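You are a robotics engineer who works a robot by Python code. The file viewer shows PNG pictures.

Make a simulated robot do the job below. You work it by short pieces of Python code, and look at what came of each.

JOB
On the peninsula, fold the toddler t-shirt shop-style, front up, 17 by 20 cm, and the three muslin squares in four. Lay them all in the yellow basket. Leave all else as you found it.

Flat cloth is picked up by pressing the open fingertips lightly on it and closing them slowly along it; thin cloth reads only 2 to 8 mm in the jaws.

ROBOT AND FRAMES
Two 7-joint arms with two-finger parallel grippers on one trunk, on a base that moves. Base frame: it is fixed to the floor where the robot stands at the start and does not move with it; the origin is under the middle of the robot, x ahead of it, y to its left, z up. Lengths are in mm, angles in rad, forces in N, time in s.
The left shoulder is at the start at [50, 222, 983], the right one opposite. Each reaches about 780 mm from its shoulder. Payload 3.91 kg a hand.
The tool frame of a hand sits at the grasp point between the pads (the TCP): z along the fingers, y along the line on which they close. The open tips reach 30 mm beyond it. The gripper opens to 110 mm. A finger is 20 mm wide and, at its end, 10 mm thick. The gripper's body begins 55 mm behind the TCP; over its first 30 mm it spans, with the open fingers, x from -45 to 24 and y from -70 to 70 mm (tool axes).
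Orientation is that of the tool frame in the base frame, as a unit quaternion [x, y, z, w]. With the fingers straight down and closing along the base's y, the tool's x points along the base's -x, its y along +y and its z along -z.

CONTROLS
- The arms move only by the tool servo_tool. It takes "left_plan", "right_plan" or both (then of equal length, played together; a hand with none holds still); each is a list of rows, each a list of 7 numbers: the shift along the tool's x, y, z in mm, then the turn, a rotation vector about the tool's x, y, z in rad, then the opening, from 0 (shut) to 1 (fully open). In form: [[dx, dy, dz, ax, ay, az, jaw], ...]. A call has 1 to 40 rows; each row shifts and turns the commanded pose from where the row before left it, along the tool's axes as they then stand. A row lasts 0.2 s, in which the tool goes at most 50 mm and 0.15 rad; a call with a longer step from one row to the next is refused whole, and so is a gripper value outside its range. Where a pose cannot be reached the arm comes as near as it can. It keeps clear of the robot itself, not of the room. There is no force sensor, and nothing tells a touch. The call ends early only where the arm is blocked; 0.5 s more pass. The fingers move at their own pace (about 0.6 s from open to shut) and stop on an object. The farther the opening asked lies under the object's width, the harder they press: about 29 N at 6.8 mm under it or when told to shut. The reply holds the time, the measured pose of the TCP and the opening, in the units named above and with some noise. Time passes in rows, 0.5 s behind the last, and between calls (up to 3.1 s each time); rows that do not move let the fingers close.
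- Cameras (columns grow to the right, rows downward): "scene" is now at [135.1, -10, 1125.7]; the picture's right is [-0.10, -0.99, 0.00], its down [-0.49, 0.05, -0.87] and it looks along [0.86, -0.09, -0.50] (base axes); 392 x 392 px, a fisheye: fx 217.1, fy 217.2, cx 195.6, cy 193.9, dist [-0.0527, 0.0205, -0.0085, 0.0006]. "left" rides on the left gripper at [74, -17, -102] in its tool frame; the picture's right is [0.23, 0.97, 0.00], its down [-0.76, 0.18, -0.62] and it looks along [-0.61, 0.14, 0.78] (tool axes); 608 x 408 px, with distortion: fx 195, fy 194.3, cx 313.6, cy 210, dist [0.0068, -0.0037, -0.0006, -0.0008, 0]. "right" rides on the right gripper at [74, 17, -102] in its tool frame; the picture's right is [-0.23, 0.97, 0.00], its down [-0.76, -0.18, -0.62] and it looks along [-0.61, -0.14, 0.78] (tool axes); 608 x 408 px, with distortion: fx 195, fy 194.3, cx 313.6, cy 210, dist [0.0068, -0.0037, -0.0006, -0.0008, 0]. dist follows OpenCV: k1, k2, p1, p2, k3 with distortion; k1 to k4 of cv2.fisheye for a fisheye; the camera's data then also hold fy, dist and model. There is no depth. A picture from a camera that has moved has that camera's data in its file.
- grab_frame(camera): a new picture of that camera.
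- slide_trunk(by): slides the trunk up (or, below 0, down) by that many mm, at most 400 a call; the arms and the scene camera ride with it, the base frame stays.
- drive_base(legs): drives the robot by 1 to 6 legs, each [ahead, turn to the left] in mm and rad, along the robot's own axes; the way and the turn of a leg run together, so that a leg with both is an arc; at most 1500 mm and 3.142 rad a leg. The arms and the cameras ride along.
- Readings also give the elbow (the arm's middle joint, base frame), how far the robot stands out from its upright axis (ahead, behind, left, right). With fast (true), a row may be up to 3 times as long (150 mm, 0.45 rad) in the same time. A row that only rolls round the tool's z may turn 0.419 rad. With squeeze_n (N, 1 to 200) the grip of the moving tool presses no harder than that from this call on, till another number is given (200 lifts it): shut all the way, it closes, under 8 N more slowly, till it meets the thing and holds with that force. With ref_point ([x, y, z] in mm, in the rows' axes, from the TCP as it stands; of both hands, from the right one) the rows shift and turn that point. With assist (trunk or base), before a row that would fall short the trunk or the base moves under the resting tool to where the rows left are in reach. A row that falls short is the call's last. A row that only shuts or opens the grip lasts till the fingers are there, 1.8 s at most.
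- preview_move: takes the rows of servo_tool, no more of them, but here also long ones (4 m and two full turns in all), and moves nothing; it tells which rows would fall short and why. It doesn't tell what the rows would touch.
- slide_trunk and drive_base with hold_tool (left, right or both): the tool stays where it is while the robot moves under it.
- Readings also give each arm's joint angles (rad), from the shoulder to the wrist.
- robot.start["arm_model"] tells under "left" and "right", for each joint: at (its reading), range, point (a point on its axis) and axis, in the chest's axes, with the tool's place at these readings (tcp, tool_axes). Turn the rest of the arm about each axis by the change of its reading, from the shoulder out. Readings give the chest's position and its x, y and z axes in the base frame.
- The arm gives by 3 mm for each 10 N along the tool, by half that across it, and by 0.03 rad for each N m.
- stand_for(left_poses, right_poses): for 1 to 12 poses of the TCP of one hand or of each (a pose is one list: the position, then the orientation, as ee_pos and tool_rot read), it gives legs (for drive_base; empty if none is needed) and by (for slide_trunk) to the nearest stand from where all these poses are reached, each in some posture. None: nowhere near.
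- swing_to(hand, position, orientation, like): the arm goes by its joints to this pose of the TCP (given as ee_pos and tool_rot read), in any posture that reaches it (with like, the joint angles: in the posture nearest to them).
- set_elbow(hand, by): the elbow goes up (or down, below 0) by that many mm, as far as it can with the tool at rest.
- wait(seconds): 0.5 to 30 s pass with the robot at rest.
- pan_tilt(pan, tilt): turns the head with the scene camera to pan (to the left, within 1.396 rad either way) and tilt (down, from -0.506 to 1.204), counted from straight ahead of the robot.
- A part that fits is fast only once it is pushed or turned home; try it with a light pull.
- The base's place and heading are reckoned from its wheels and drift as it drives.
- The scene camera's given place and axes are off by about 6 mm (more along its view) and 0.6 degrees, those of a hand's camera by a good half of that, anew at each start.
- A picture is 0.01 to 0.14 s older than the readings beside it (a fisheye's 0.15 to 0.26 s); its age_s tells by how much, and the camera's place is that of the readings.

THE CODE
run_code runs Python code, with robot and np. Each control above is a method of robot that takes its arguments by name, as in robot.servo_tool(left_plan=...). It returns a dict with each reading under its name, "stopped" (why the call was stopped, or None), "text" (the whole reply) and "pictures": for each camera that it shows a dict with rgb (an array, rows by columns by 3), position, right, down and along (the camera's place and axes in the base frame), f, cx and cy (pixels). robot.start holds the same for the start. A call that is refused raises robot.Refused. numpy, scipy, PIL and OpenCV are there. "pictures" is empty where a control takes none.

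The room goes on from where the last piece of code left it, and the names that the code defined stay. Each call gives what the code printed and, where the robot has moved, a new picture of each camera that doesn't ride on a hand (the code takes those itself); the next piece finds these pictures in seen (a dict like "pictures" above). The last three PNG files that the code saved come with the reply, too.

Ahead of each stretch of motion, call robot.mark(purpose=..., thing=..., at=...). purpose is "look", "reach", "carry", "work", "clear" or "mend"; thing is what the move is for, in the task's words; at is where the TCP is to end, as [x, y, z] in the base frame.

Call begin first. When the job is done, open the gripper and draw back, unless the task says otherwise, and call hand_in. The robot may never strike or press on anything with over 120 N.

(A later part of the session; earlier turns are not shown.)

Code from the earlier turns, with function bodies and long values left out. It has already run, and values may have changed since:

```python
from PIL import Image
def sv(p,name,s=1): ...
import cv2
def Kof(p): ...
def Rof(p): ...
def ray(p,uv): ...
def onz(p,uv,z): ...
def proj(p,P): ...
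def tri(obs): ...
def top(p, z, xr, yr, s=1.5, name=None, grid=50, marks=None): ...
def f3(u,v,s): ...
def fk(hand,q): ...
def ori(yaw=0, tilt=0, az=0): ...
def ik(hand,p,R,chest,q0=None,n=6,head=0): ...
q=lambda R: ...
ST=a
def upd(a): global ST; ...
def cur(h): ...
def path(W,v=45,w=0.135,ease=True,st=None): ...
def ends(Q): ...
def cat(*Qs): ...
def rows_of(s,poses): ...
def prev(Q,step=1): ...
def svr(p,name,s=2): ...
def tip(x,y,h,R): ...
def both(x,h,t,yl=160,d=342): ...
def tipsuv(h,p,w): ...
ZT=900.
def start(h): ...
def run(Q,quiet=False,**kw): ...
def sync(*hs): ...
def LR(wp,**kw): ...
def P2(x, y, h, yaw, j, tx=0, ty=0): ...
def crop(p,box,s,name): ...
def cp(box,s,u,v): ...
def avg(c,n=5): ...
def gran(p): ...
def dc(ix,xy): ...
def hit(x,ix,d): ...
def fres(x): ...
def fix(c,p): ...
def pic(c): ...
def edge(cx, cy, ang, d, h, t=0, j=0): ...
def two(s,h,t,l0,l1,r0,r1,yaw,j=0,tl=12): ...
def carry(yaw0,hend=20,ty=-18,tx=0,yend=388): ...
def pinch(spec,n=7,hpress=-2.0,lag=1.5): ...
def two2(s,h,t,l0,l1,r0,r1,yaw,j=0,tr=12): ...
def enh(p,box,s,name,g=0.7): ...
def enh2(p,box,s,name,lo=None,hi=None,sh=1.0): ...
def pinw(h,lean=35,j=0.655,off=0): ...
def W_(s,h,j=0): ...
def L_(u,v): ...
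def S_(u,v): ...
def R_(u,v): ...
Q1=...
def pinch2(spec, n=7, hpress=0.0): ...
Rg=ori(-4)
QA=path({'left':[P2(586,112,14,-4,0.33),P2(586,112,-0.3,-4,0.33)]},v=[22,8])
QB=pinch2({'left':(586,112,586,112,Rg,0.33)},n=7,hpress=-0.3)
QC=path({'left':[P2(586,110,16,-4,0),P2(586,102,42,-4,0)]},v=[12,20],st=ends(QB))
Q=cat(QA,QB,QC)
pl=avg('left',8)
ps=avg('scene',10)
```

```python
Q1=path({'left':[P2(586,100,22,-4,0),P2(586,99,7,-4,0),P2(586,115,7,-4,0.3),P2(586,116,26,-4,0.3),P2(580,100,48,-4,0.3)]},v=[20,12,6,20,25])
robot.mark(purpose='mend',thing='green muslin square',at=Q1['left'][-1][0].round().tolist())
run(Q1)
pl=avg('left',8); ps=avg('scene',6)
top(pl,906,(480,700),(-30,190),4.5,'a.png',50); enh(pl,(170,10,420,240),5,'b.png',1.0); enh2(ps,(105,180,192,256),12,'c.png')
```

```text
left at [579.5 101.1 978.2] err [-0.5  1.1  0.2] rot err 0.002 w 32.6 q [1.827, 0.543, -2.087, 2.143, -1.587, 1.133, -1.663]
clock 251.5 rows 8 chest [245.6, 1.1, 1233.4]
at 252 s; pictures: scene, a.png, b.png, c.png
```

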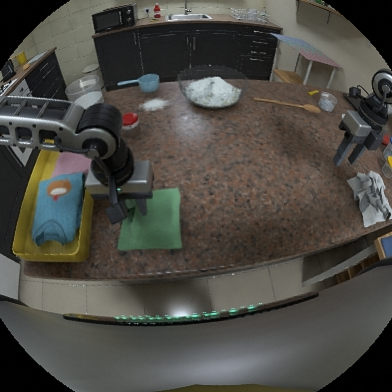

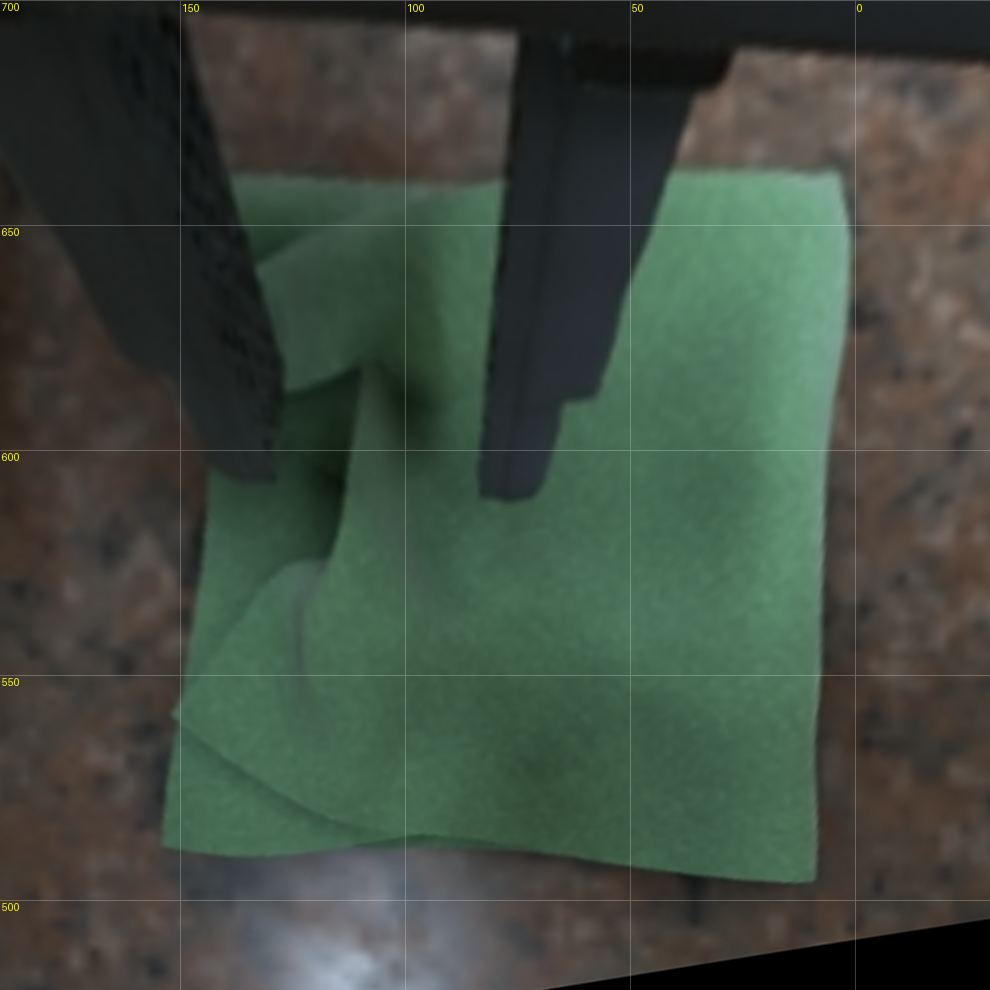

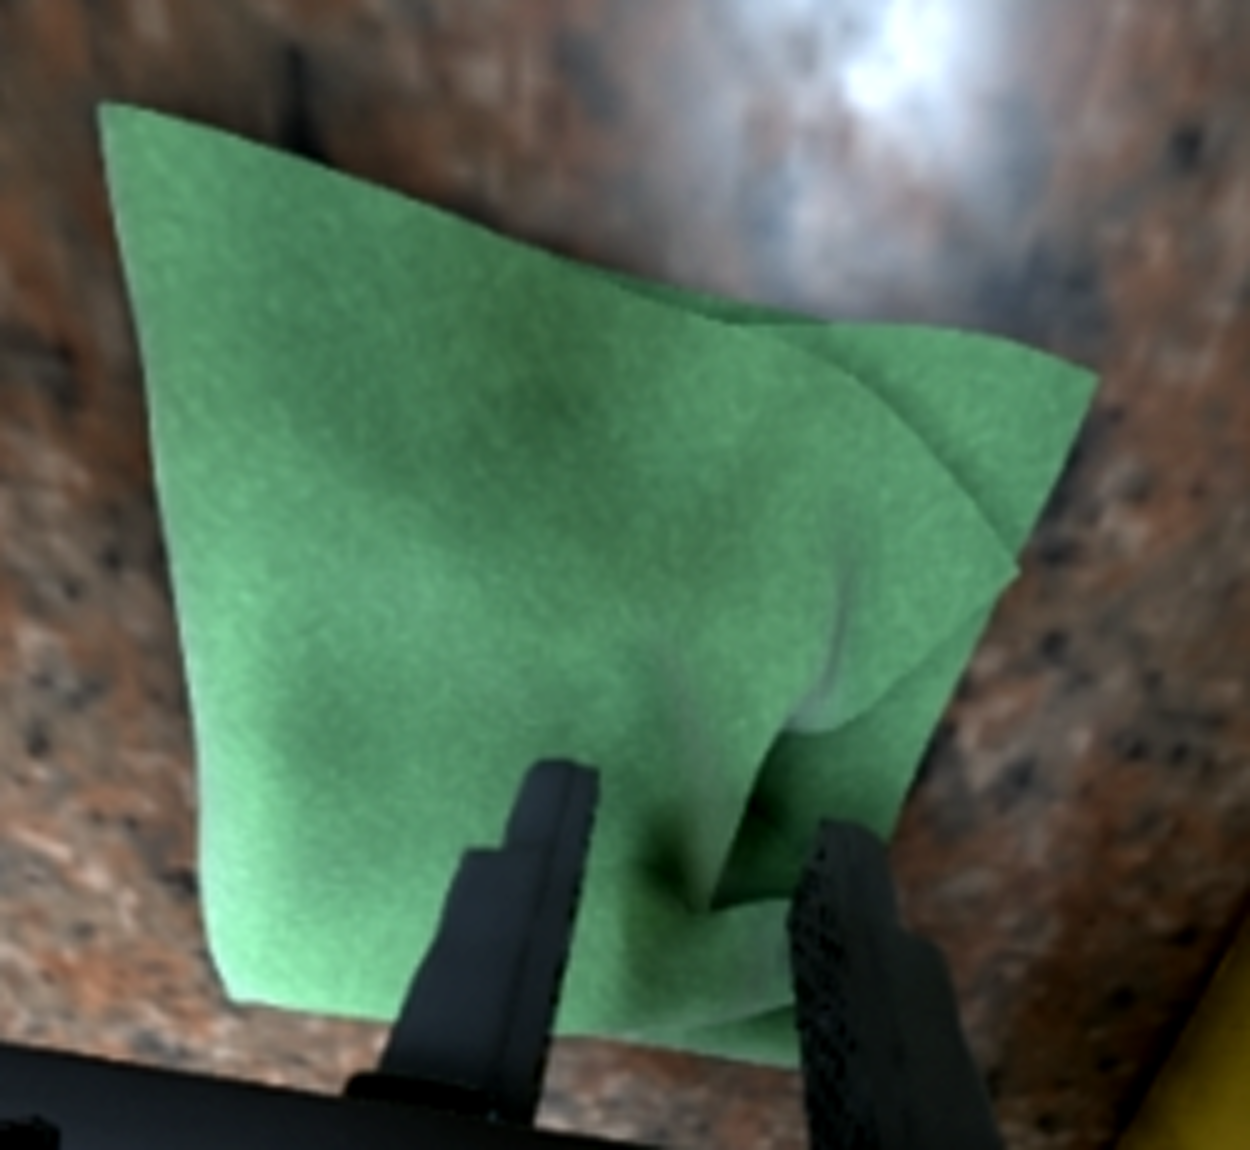

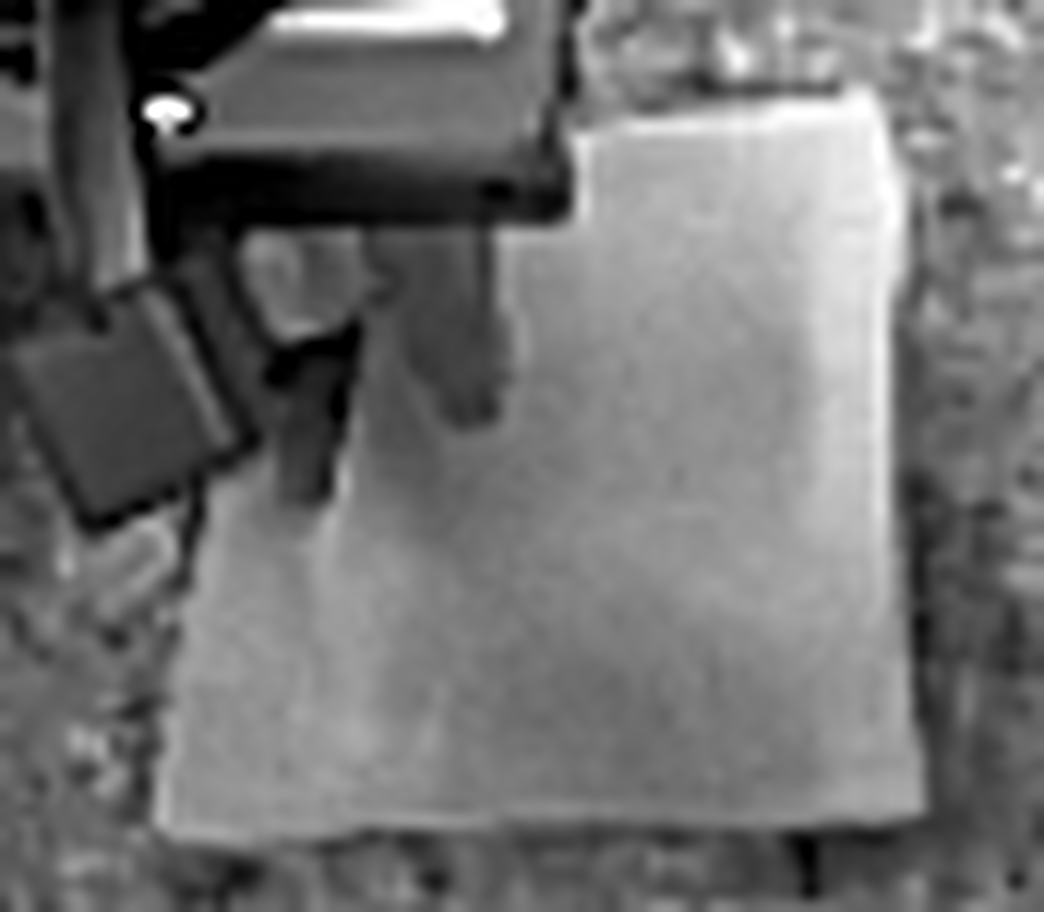

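```python
Q1=path({'left':[P2(583,118,48,40,0.5),P2(586,133,42,84,0.62)]},v=30,w=0.147,ease=False)
robot.mark(purpose='mend',thing='green muslin square',at=P2(586,133,1,84,0.6)[0].round().tolist())
print(len(Q1['left']),prev(Q1)['text'][:100])
pl0=pl
run(Q1)
pl=avg('left',10); ps=avg('scene',6)
top(pl,908,(490,680),(50,180),6,'a.png',50); enh(pl,(190,70,430,250),5,'b.png',1.0); enh2(ps,(105,180,192,256),12,'c.png')
```

```text
preview 11 rows, step 1 : every row is in reach
11 every row is in reach
left at [585.7 134.8 971.6] err [-0.3  1.8 -0.4] rot err 0.007 w 68.8 q [1.812, 0.663, -2.11, 2.155, -1.616, 1.143, -0.223]
clock 254.1 rows 11 chest [245.6, 1.2, 1233.5]
at 254 s; pictures: scene, a.png, b.png, c.png
```

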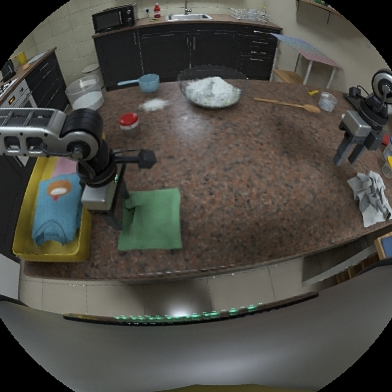

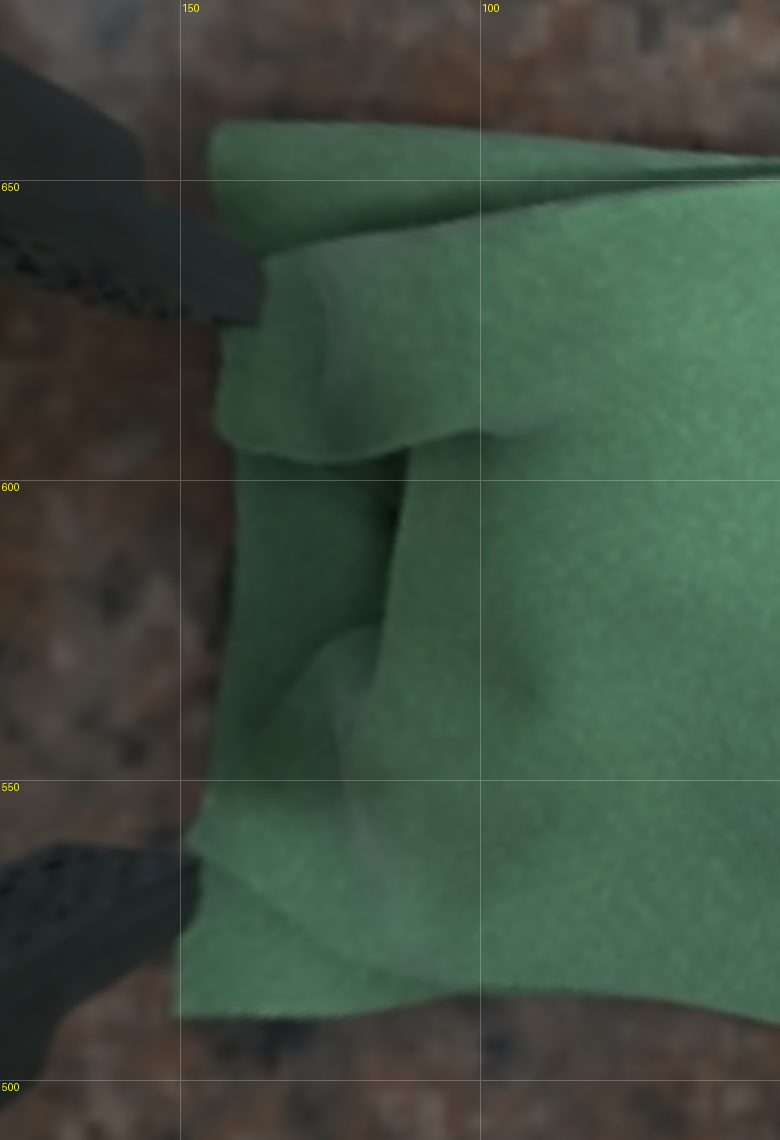

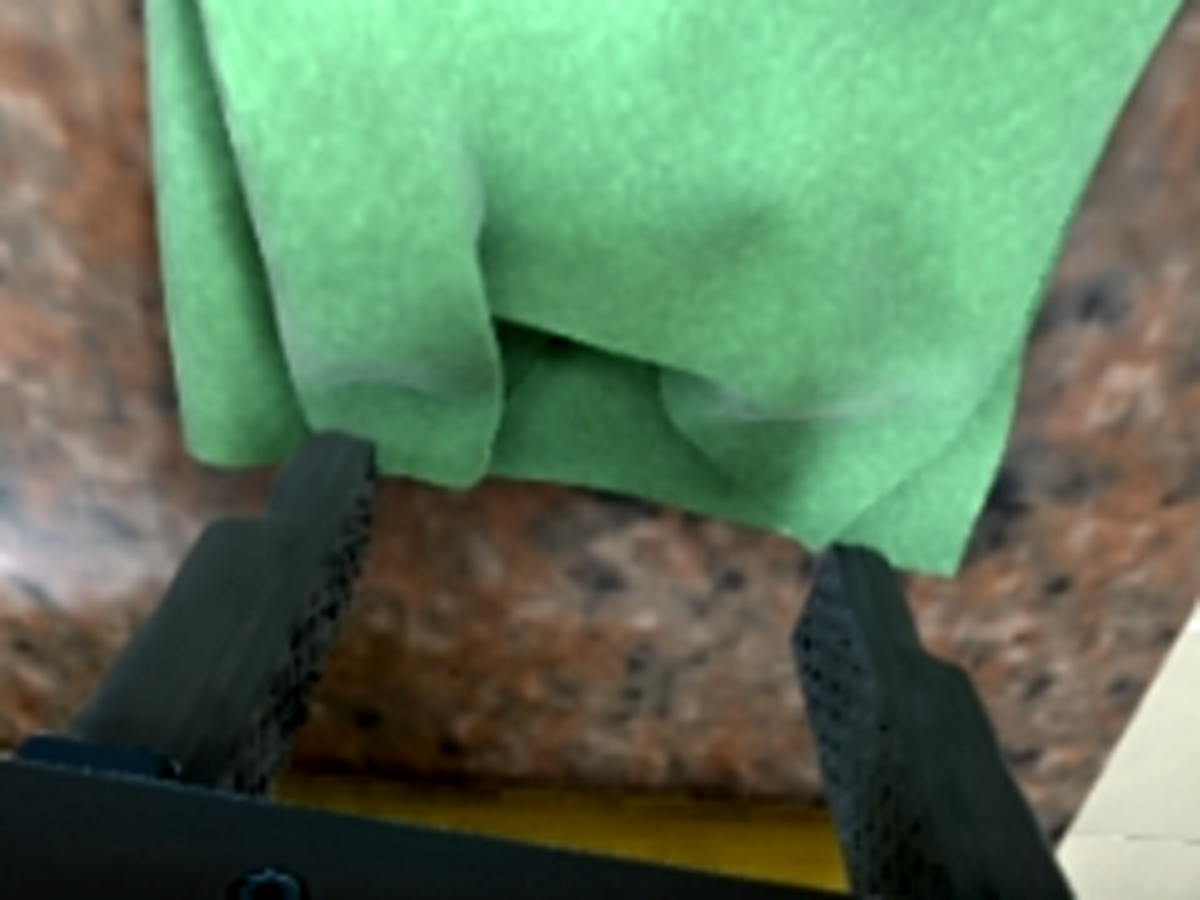

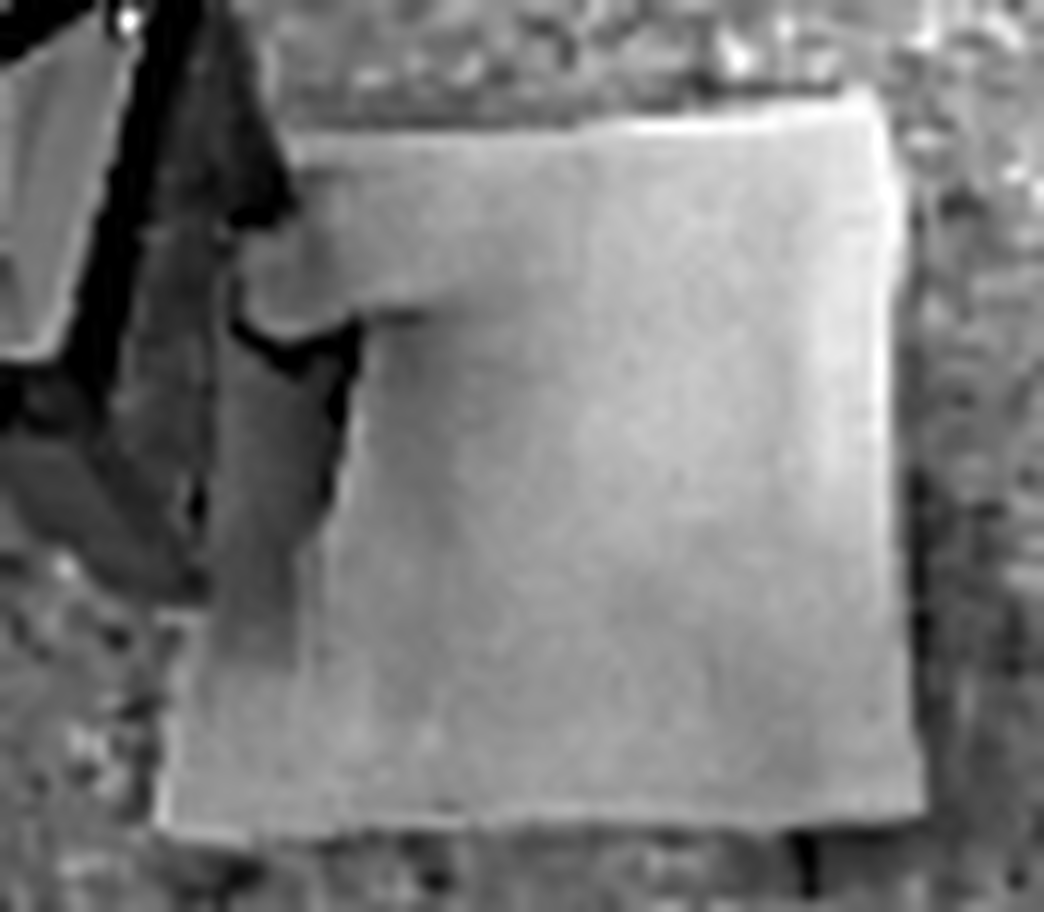

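```python
QA=path({'left':[P2(585,133,22,84,0.575),P2(585,132.5,0,84,0.575)]},v=[20,9],ease=False)
QB={'left':[P2(585-9*s,132.5+3*s,0,84+2*s,0.575+0.37*min(1,s*1.15)) for s in np.linspace(0,1,8)[1:]]}
QC=path({'left':[P2(576,135.5,10,86,0.945),P2(576,125,44,70,0.8)]},v=[10,25],st=ends(QB),ease=False)
Q=cat(QA,QB,QC); print(len(Q['left']),prev(Q)['text'][:100])
run(Q)
pl=avg('left',10); ps=avg('scene',6)
top(pl,906,(490,680),(-10,180),5,'a.png',50); enh(pl,(170,30,430,250),5,'b.png',1.0); enh2(ps,(105,180,192,256),12,'c.png')
```

```text
preview 15 rows, step 1 : every row is in reach
15 every row is in reach
left at [575.4 126.2 974.2] err [-0.6  1.2  0.2] rot err 0.007 w 87.7 q [1.827, 0.635, -2.112, 2.185, -1.614, 1.138, -0.419]
clock 257.6 rows 15 chest [245.7, 1.1, 1232.8]
at 258 s; pictures: scene, a.png, b.png, c.png
```

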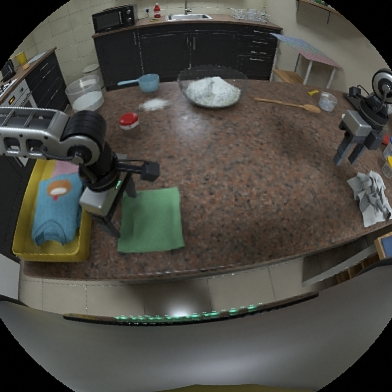

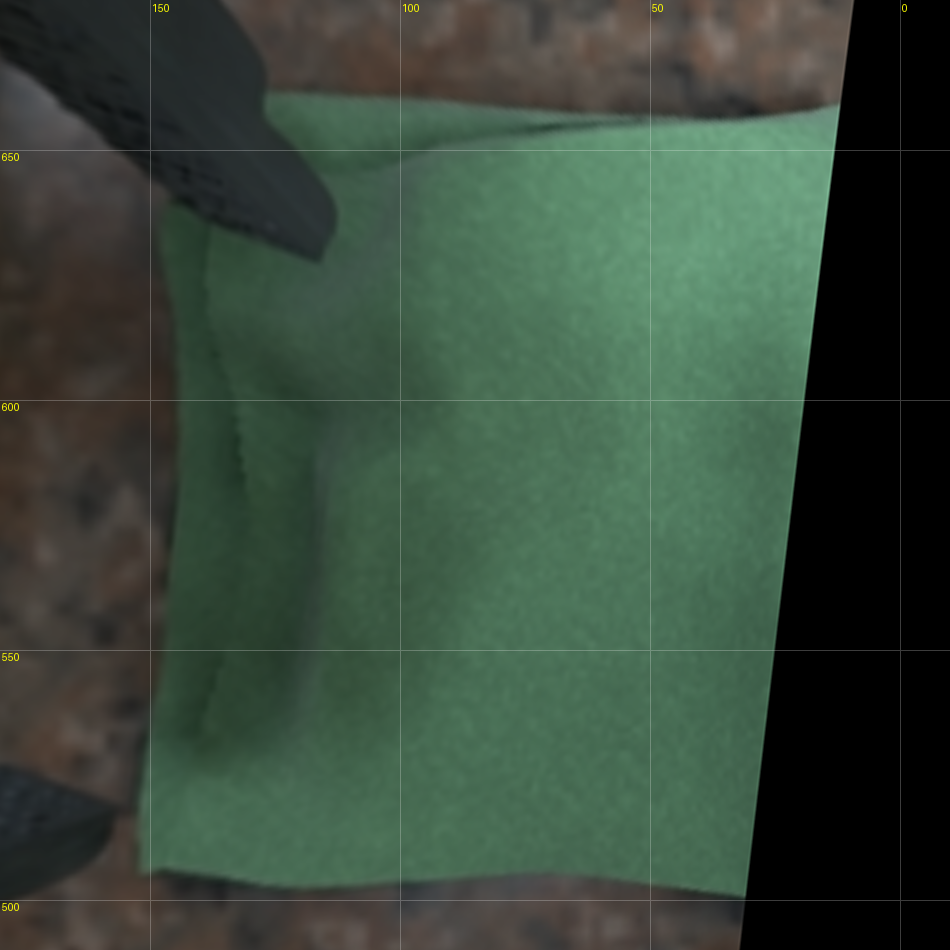

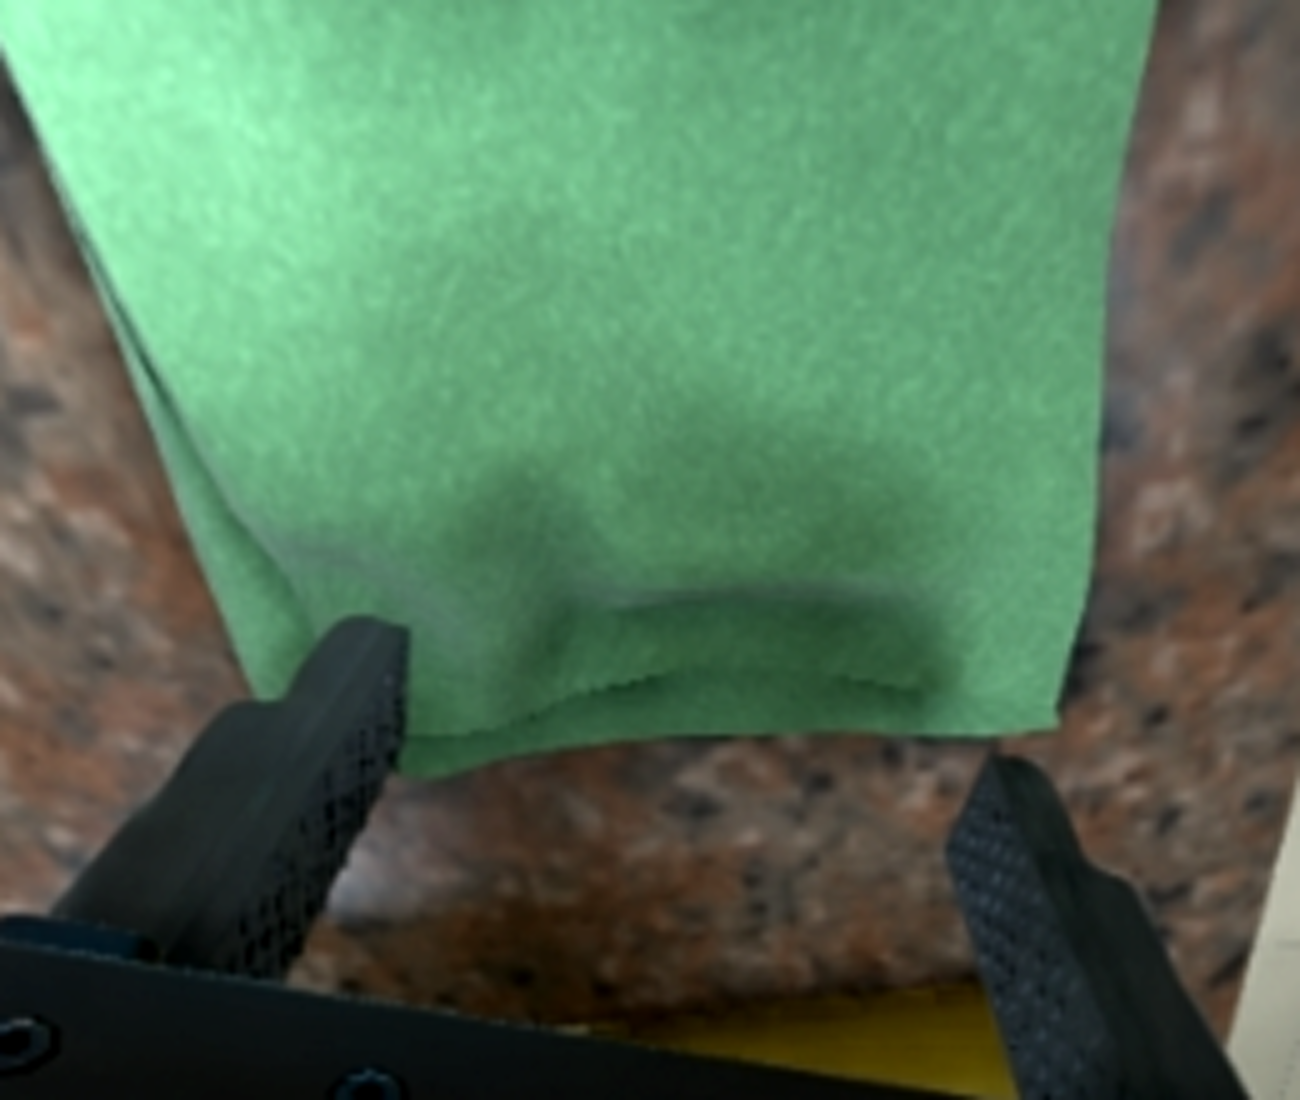

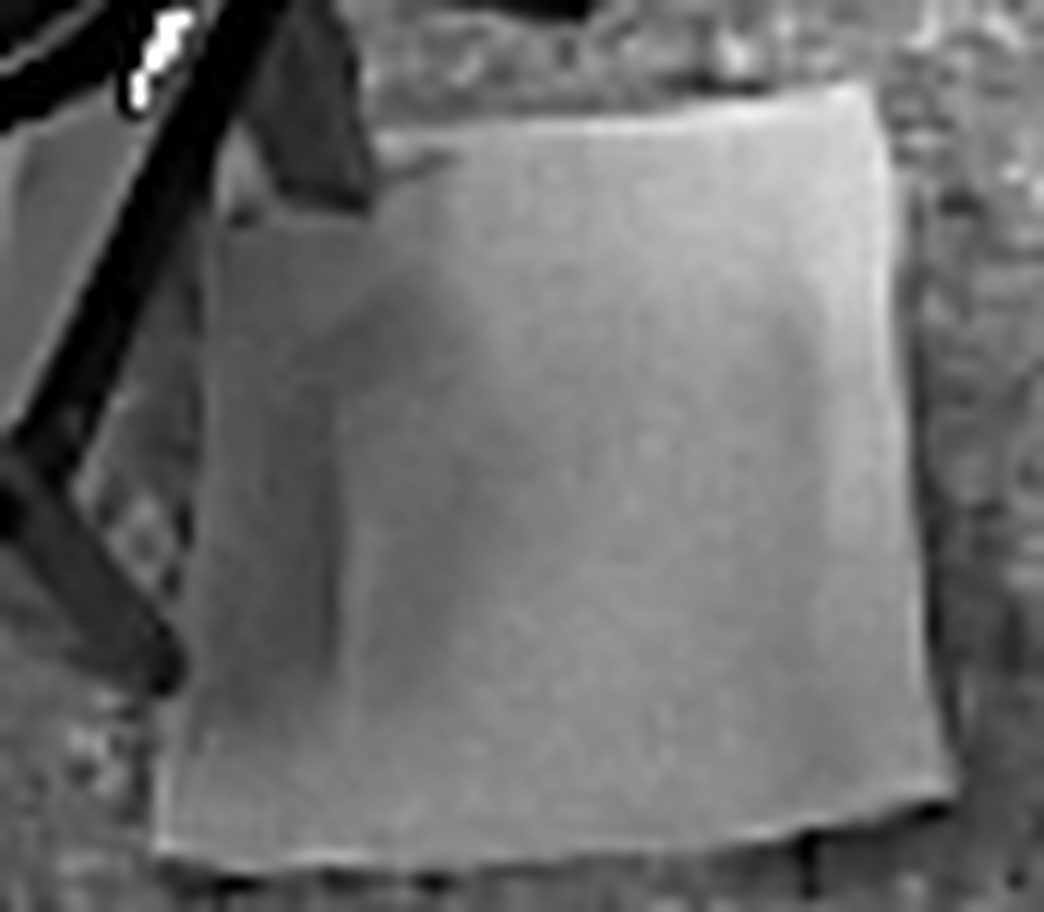

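```python
from scipy.spatial import cKDTree
def boxpts(x,y,z,st=7):
    g=[np.linspace(a,b,max(2,int(np.ceil((b-a)/st))+1)) for a,b in (x,y,z)]
    P=np.stack(np.meshgrid(*g,indexing='ij'),-1).reshape(-1,3)
    m=np.zeros(len(P),bool)
    for i,(a,b) in enumerate((x,y,z)): m|=np.isclose(P[:,i],a)|np.isclose(P[:,i],b)
    return P[m]
def handpts(h,j):
    w=55*j; L=[boxpts((-45,24),(-70,70),(-105,-55))]
    for s in (1,-1):
        L.append(boxpts((-10,10),sorted((s*w,s*(w+10))),(5,30),5)); L.append(boxpts((-11,11),sorted((s*w,s*(w+20))),(-55,5),5))
    a=np.linspace(0,2*np.pi,36,endpoint=False)
    L.append(np.array([[45*np.cos(t),45*np.sin(t),z] for t in a for z in np.arange(-240,-104,8.)]))
    cy=-17 if h=='left' else 17
    L.append(boxpts((56,104),(cy-24,cy+24),(-135,-92))); L.append(boxpts((24,80),(cy-12,cy+12),(-140,-115)))
    return np.vstack(L)
def clear(l,r):
    A=handpts('left',l[2])@l[1].T+l[0]; B=handpts('right',r[2])@r[1].T+r[0]
    return round(cKDTree(A).query(B)[0].min(),1), round(A[:,2].min()-ZT,1), round(B[:,2].min()-ZT,1)
top(ps,908,(470,700),(-40,190),4,'a.png',50)
for xl,tl in [(560,12),(555,15),(560,18)]:
  for xr,sk in [(626,-25),(630,-18),(630,-25)]:
    r=P2(xr,76,43,-180,0.62,sk,60)
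    print(xl,tl,xr,sk,clear(P2(xl,50,48,0,0,tl,0),r),clear(P2(xl,50,48,0,0,tl,-12),r),clear(P2(xl,45,30,0,0.6,tl,0),P2(xr,76,43,-180,0,sk,60)),'handover',clear(P2(578,85,55,0,0.5,tl,0),P2(xr,85,55,-180,0.3,sk,18)))
```

```text
560 12 626 -25 (np.float64(34.8), np.float64(45.9), np.float64(2.7)) (np.float64(35.0), np.float64(43.9), np.float64(2.7)) (np.float64(34.8), np.float64(27.9), np.float64(15.8)) handover (np.float64(16.9), np.float64(52.9), np.float64(42.8))
560 12 630 -18 (np.float64(27.2), np.float64(45.9), np.float64(3.3)) (np.float64(27.4), np.float64(43.9), np.float64(3.3)) (np.float64(27.2), np.float64(27.9), np.float64(19.1)) handover (np.float64(9.3), np.float64(52.9), np.float64(43.9))
560 12 630 -25 (np.float64(38.8), np.float64(45.9), np.float64(2.7)) (np.float64(39.0), np.float64(43.9), np.float64(2.7)) (np.float64(38.8), np.float64(27.9), np.float64(15.8)) handover (np.float64(20.9), np.float64(52.9), np.float64(42.8))
555 15 626 -25 (np.float64(44.7), np.float64(45.4), np.float64(2.7)) (np.float64(44.8), np.float64(43.4), np.float64(2.7)) (np.float64(44.7), np.float64(27.4), np.float64(15.8)) handover (np.float64(21.8), np.float64(52.4), np.float64(42.8))
555 15 630 -18 (np.float64(37.1), np.float64(45.4), np.float64(3.3)) (np.float64(37.1), np.float64(43.4), np.float64(3.3)) (np.float64(37.2), np.float64(27.4), np.float64(19.1)) handover (np.float64(14.2), np.float64(52.4), np.float64(43.9))
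555 15 630 -25 (np.float64(48.7), np.float64(45.4), np.float64(2.7)) (np.float64(48.8), np.float64(43.4), np.float64(2.7)) (np.float64(48.7), np.float64(27.4), np.float64(15.8)) handover (np.float64(25.8), np.float64(52.4), np.float64(42.8))
560 18 626 -25 (np.float64(44.7), np.float64(44.9), np.float64(2.7)) (np.float64(44.7), np.float64(42.9), np.float64(2.7)) (np.float64(44.7), np.float64(26.9), np.float64(15.8)) handover (np.float64(26.7), np.float64(51.9), np.float64(42.8))
560 18 630 -18 (np.float64(37.1), np.float64(44.9), np.float64(3.3)) (np.float64(37.0), np.float64(42.9), np.float64(3.3)) (np.float64(37.0), np.float64(26.9), np.float64(19.1)) handover (np.float64(19.0), np.float64(51.9), np.float64(43.9))
560 18 630 -25 (np.float64(48.7), np.float64(44.9), np.float64(2.7)) (np.float64(48.7), np.float64(42.9), np.float64(2.7)) (np.float64(48.7), np.float64(26.9), np.float64(15.8)) handover (np.float64(30.7), np.float64(51.9), np.float64(42.8))
at 258 s; pictures: a.png
```

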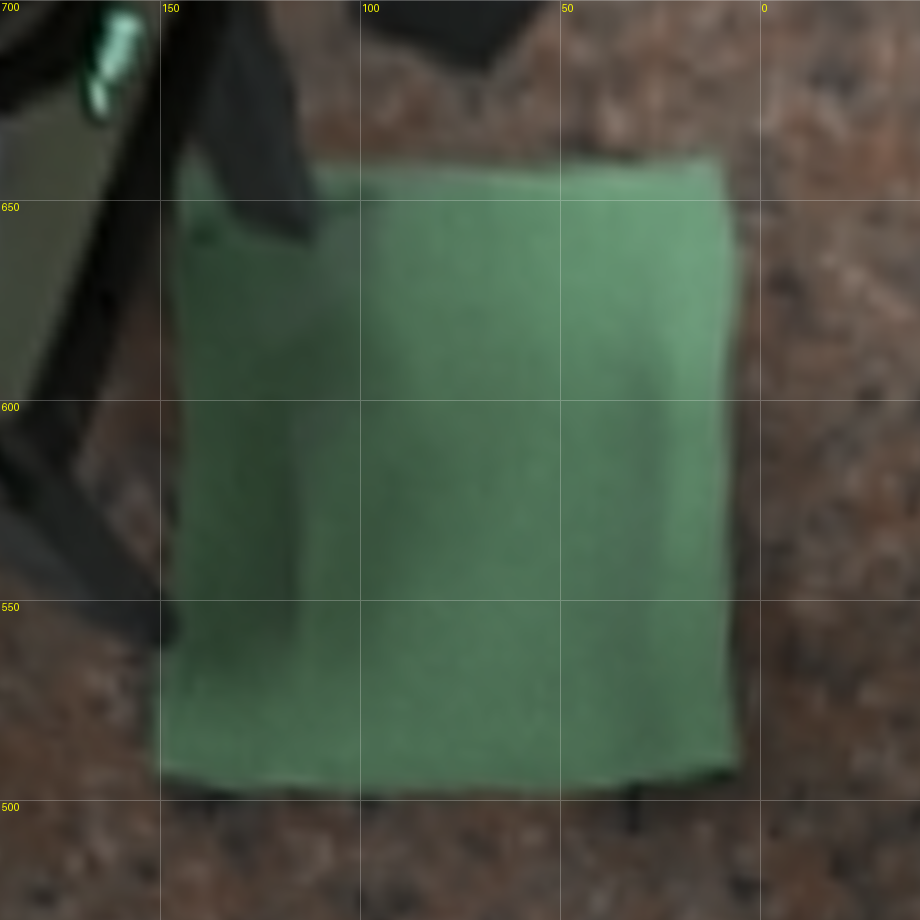

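```python
Rg=P2(0,0,0,0,0,4,2)[1]
RS=P2(655,-62,52,-180,0.62,-25,60)
QA=path({'left':[P2(576,70,52,34,0.58,1,0),P2(576,22,36,4,0.42,4,2),P2(576,20,12,0,0.4,4,2),P2(576,20,-0.3,0,0.4,4,2)],
         'right':[P2(625,-265,122,-179,0.5,-9,21),P2(648,-150,85,-180,0.58,-19,45),P2(656,-105,66,-180,0.62,-23,55),P2(658,-88,58,-180,0.62,-25,59)]},v=[45,45,30,12],w=0.142)
QB=pinch({'left':(576,20,576,39,Rg,0.4)},n=7,hpress=-0.3,lag=0.3); QB['right']=[QA['right'][-1]]*len(QB['left'])
QB['right']=path({'right':[P2(657,-75,55,-180,0.62,-25,60)]},v=1.7,ease=False,st={'right':QA['right'][-1]})['right']
while len(QB['right'])<len(QB['left']): QB['right'].append(QB['right'][-1])
QB['right']=QB['right'][:len(QB['left'])]
QC=path({'left':[P2(576,42,18,0,0,8,1),P2(576,57,50,0,0,16,0)],'right':[P2(652,-55,52,-180,0.62,-25,60),P2(642,-12,46,-180,0.62,-25,60)]},v=[14,22],st=ends(QB))
Q=cat(QA,QB,QC); print(len(QA['left']),len(Q['left']),prev(Q)['text'][:600])
print([clear(l,r) for l,r in list(zip(Q['left'],Q['right']))[8::2]])
```

```text
preview 27 rows, step 1 : every row is in reach
13 27 every row is in reach
[(np.float64(78.2), np.float64(34.5), np.float64(53.4)), (np.float64(42.3), np.float64(7.9), np.float64(25.7)), (np.float64(38.1), np.float64(-2.1), np.float64(18.0)), (np.float64(38.9), np.float64(-1.9), np.float64(17.2)), (np.float64(39.8), np.float64(-1.7), np.float64(16.4)), (np.float64(40.9), np.float64(-1.5), np.float64(15.5)), (np.float64(40.4), np.float64(-1.3), np.float64(14.7)), (np.float64(38.1), np.float64(3.9), np.float64(13.8)), (np.float64(46.4), np.float64(26.9), np.float64(9.7)), (np.float64(60.1), np.float64(47.2), np.float64(5.7))]
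at 258 s; pictures: scene
```

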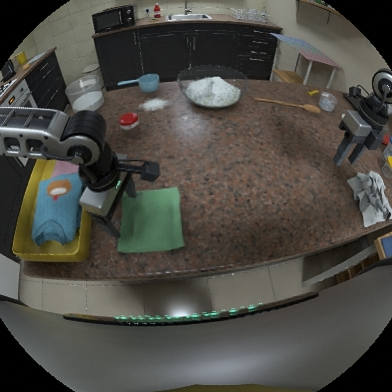

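```python
robot.mark(purpose='reach',thing='green muslin square',at=QB['left'][-1][0].round().tolist())
run(Q)
pl=avg('left',6); pr=avg('right',10); ps=avg('scene',6)
sv(pl,'a.png',2); sv(pr,'b.png',2); enh(ps,(100,150,230,265),8,'c.png',1.0)
```

```text
left at [566.9  57.9 978.7] err [-0.8  0.9 -0.1] rot err 0.009 w 9.2 q [1.857, 0.33, -2.11, 2.269, -1.923, 1.159, -1.133]
right at [656.2 -35.  958.5] err [ 1.5  0.5 -1.1] rot err 0.007 w 68.1 q [1.152, 0.586, -1.541, 1.36, -0.717, 1.178, 0.131]
clock 263.4 rows 27 chest [245.7, 1.1, 1232.4]
at 263 s; pictures: scene, a.png, b.png, c.png
```

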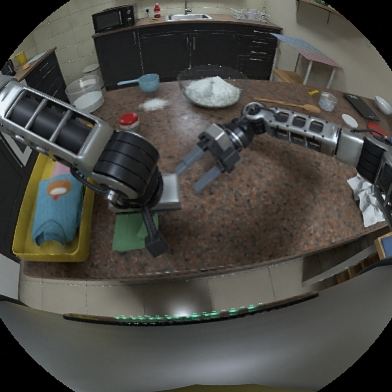

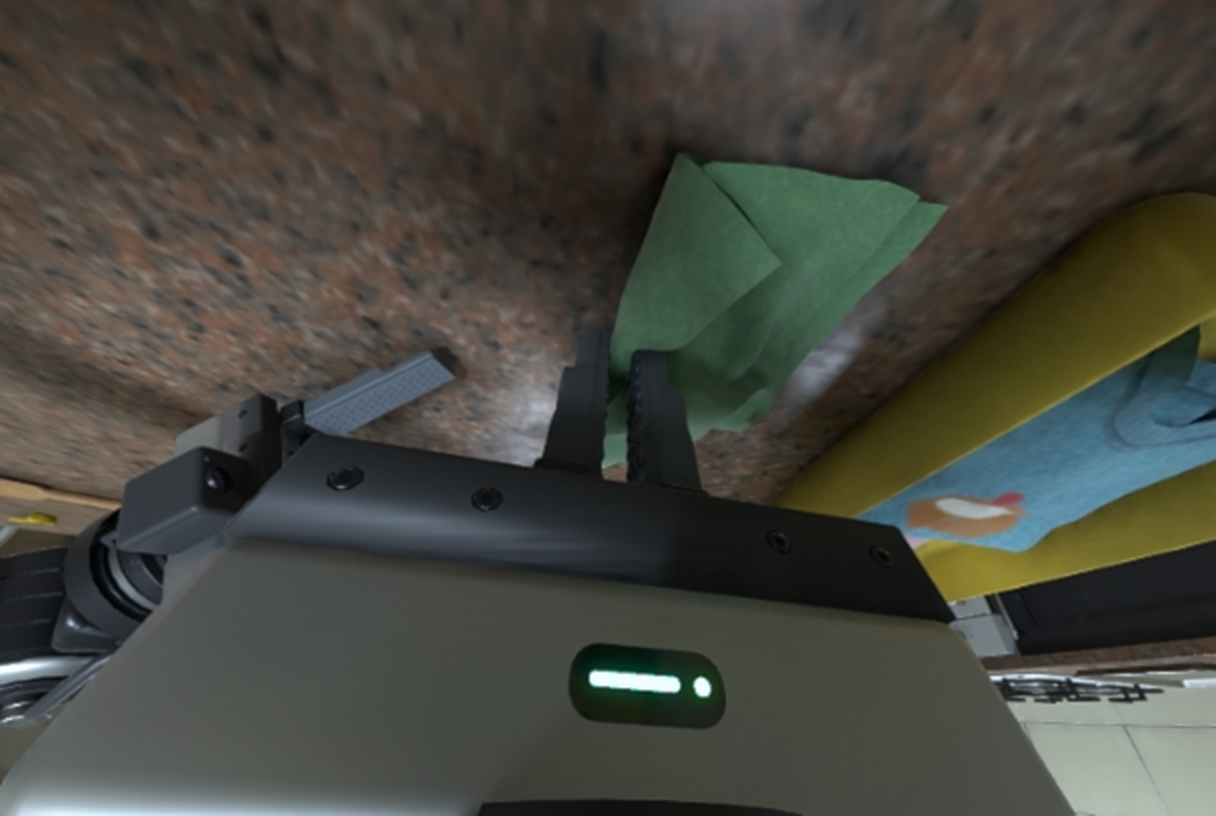

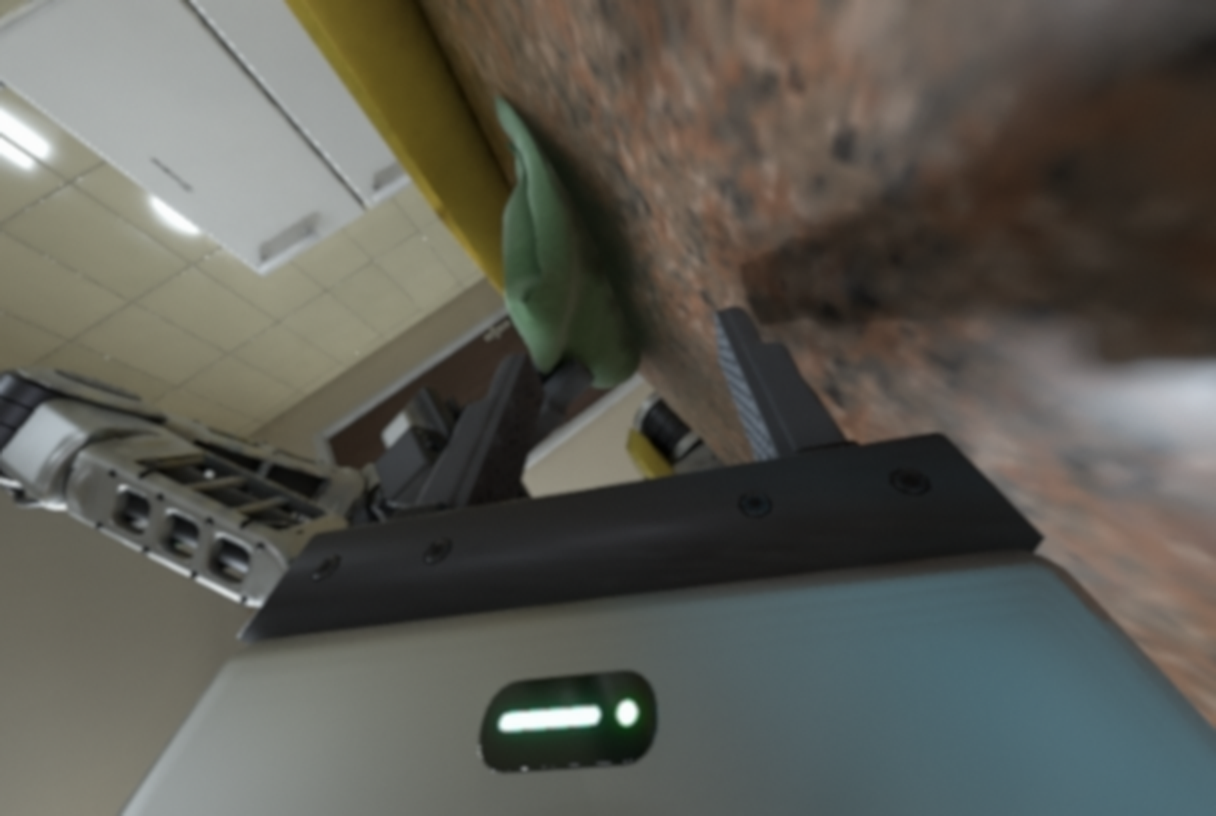

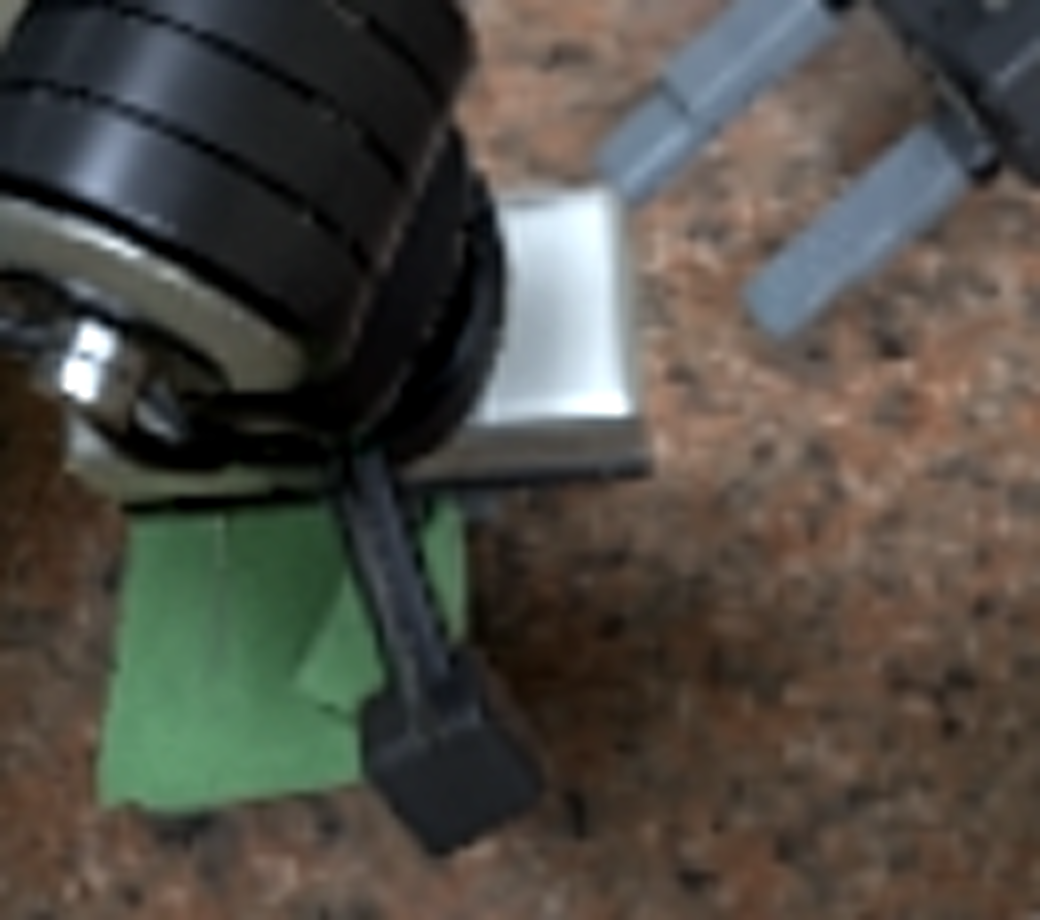

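```python
pl=avg('left',12); pr=avg('right',16)
enh(pl,(280,65,485,245),6,'a.png',1.0)
im=np.asarray(pr['rgb']).astype(float)[40:205,225:335]; o=np.clip(im/115,0,1)**0.9*255
Image.fromarray(cv2.resize(o.astype(np.uint8),None,fx=8,fy=8,interpolation=cv2.INTER_CUBIC)).rotate(-105,expand=True,resample=Image.BICUBIC).save('b.png')
top(pl,906,(490,690),(0,190),5,'c.png',50)
print(pl['position'],pr['position'])
```

```text
[ 465.58680891   45.7338449  1060.44921879] [763.29185812 -97.23312566 974.91029931]
at 263 s; pictures: a.png, b.png, c.png
```

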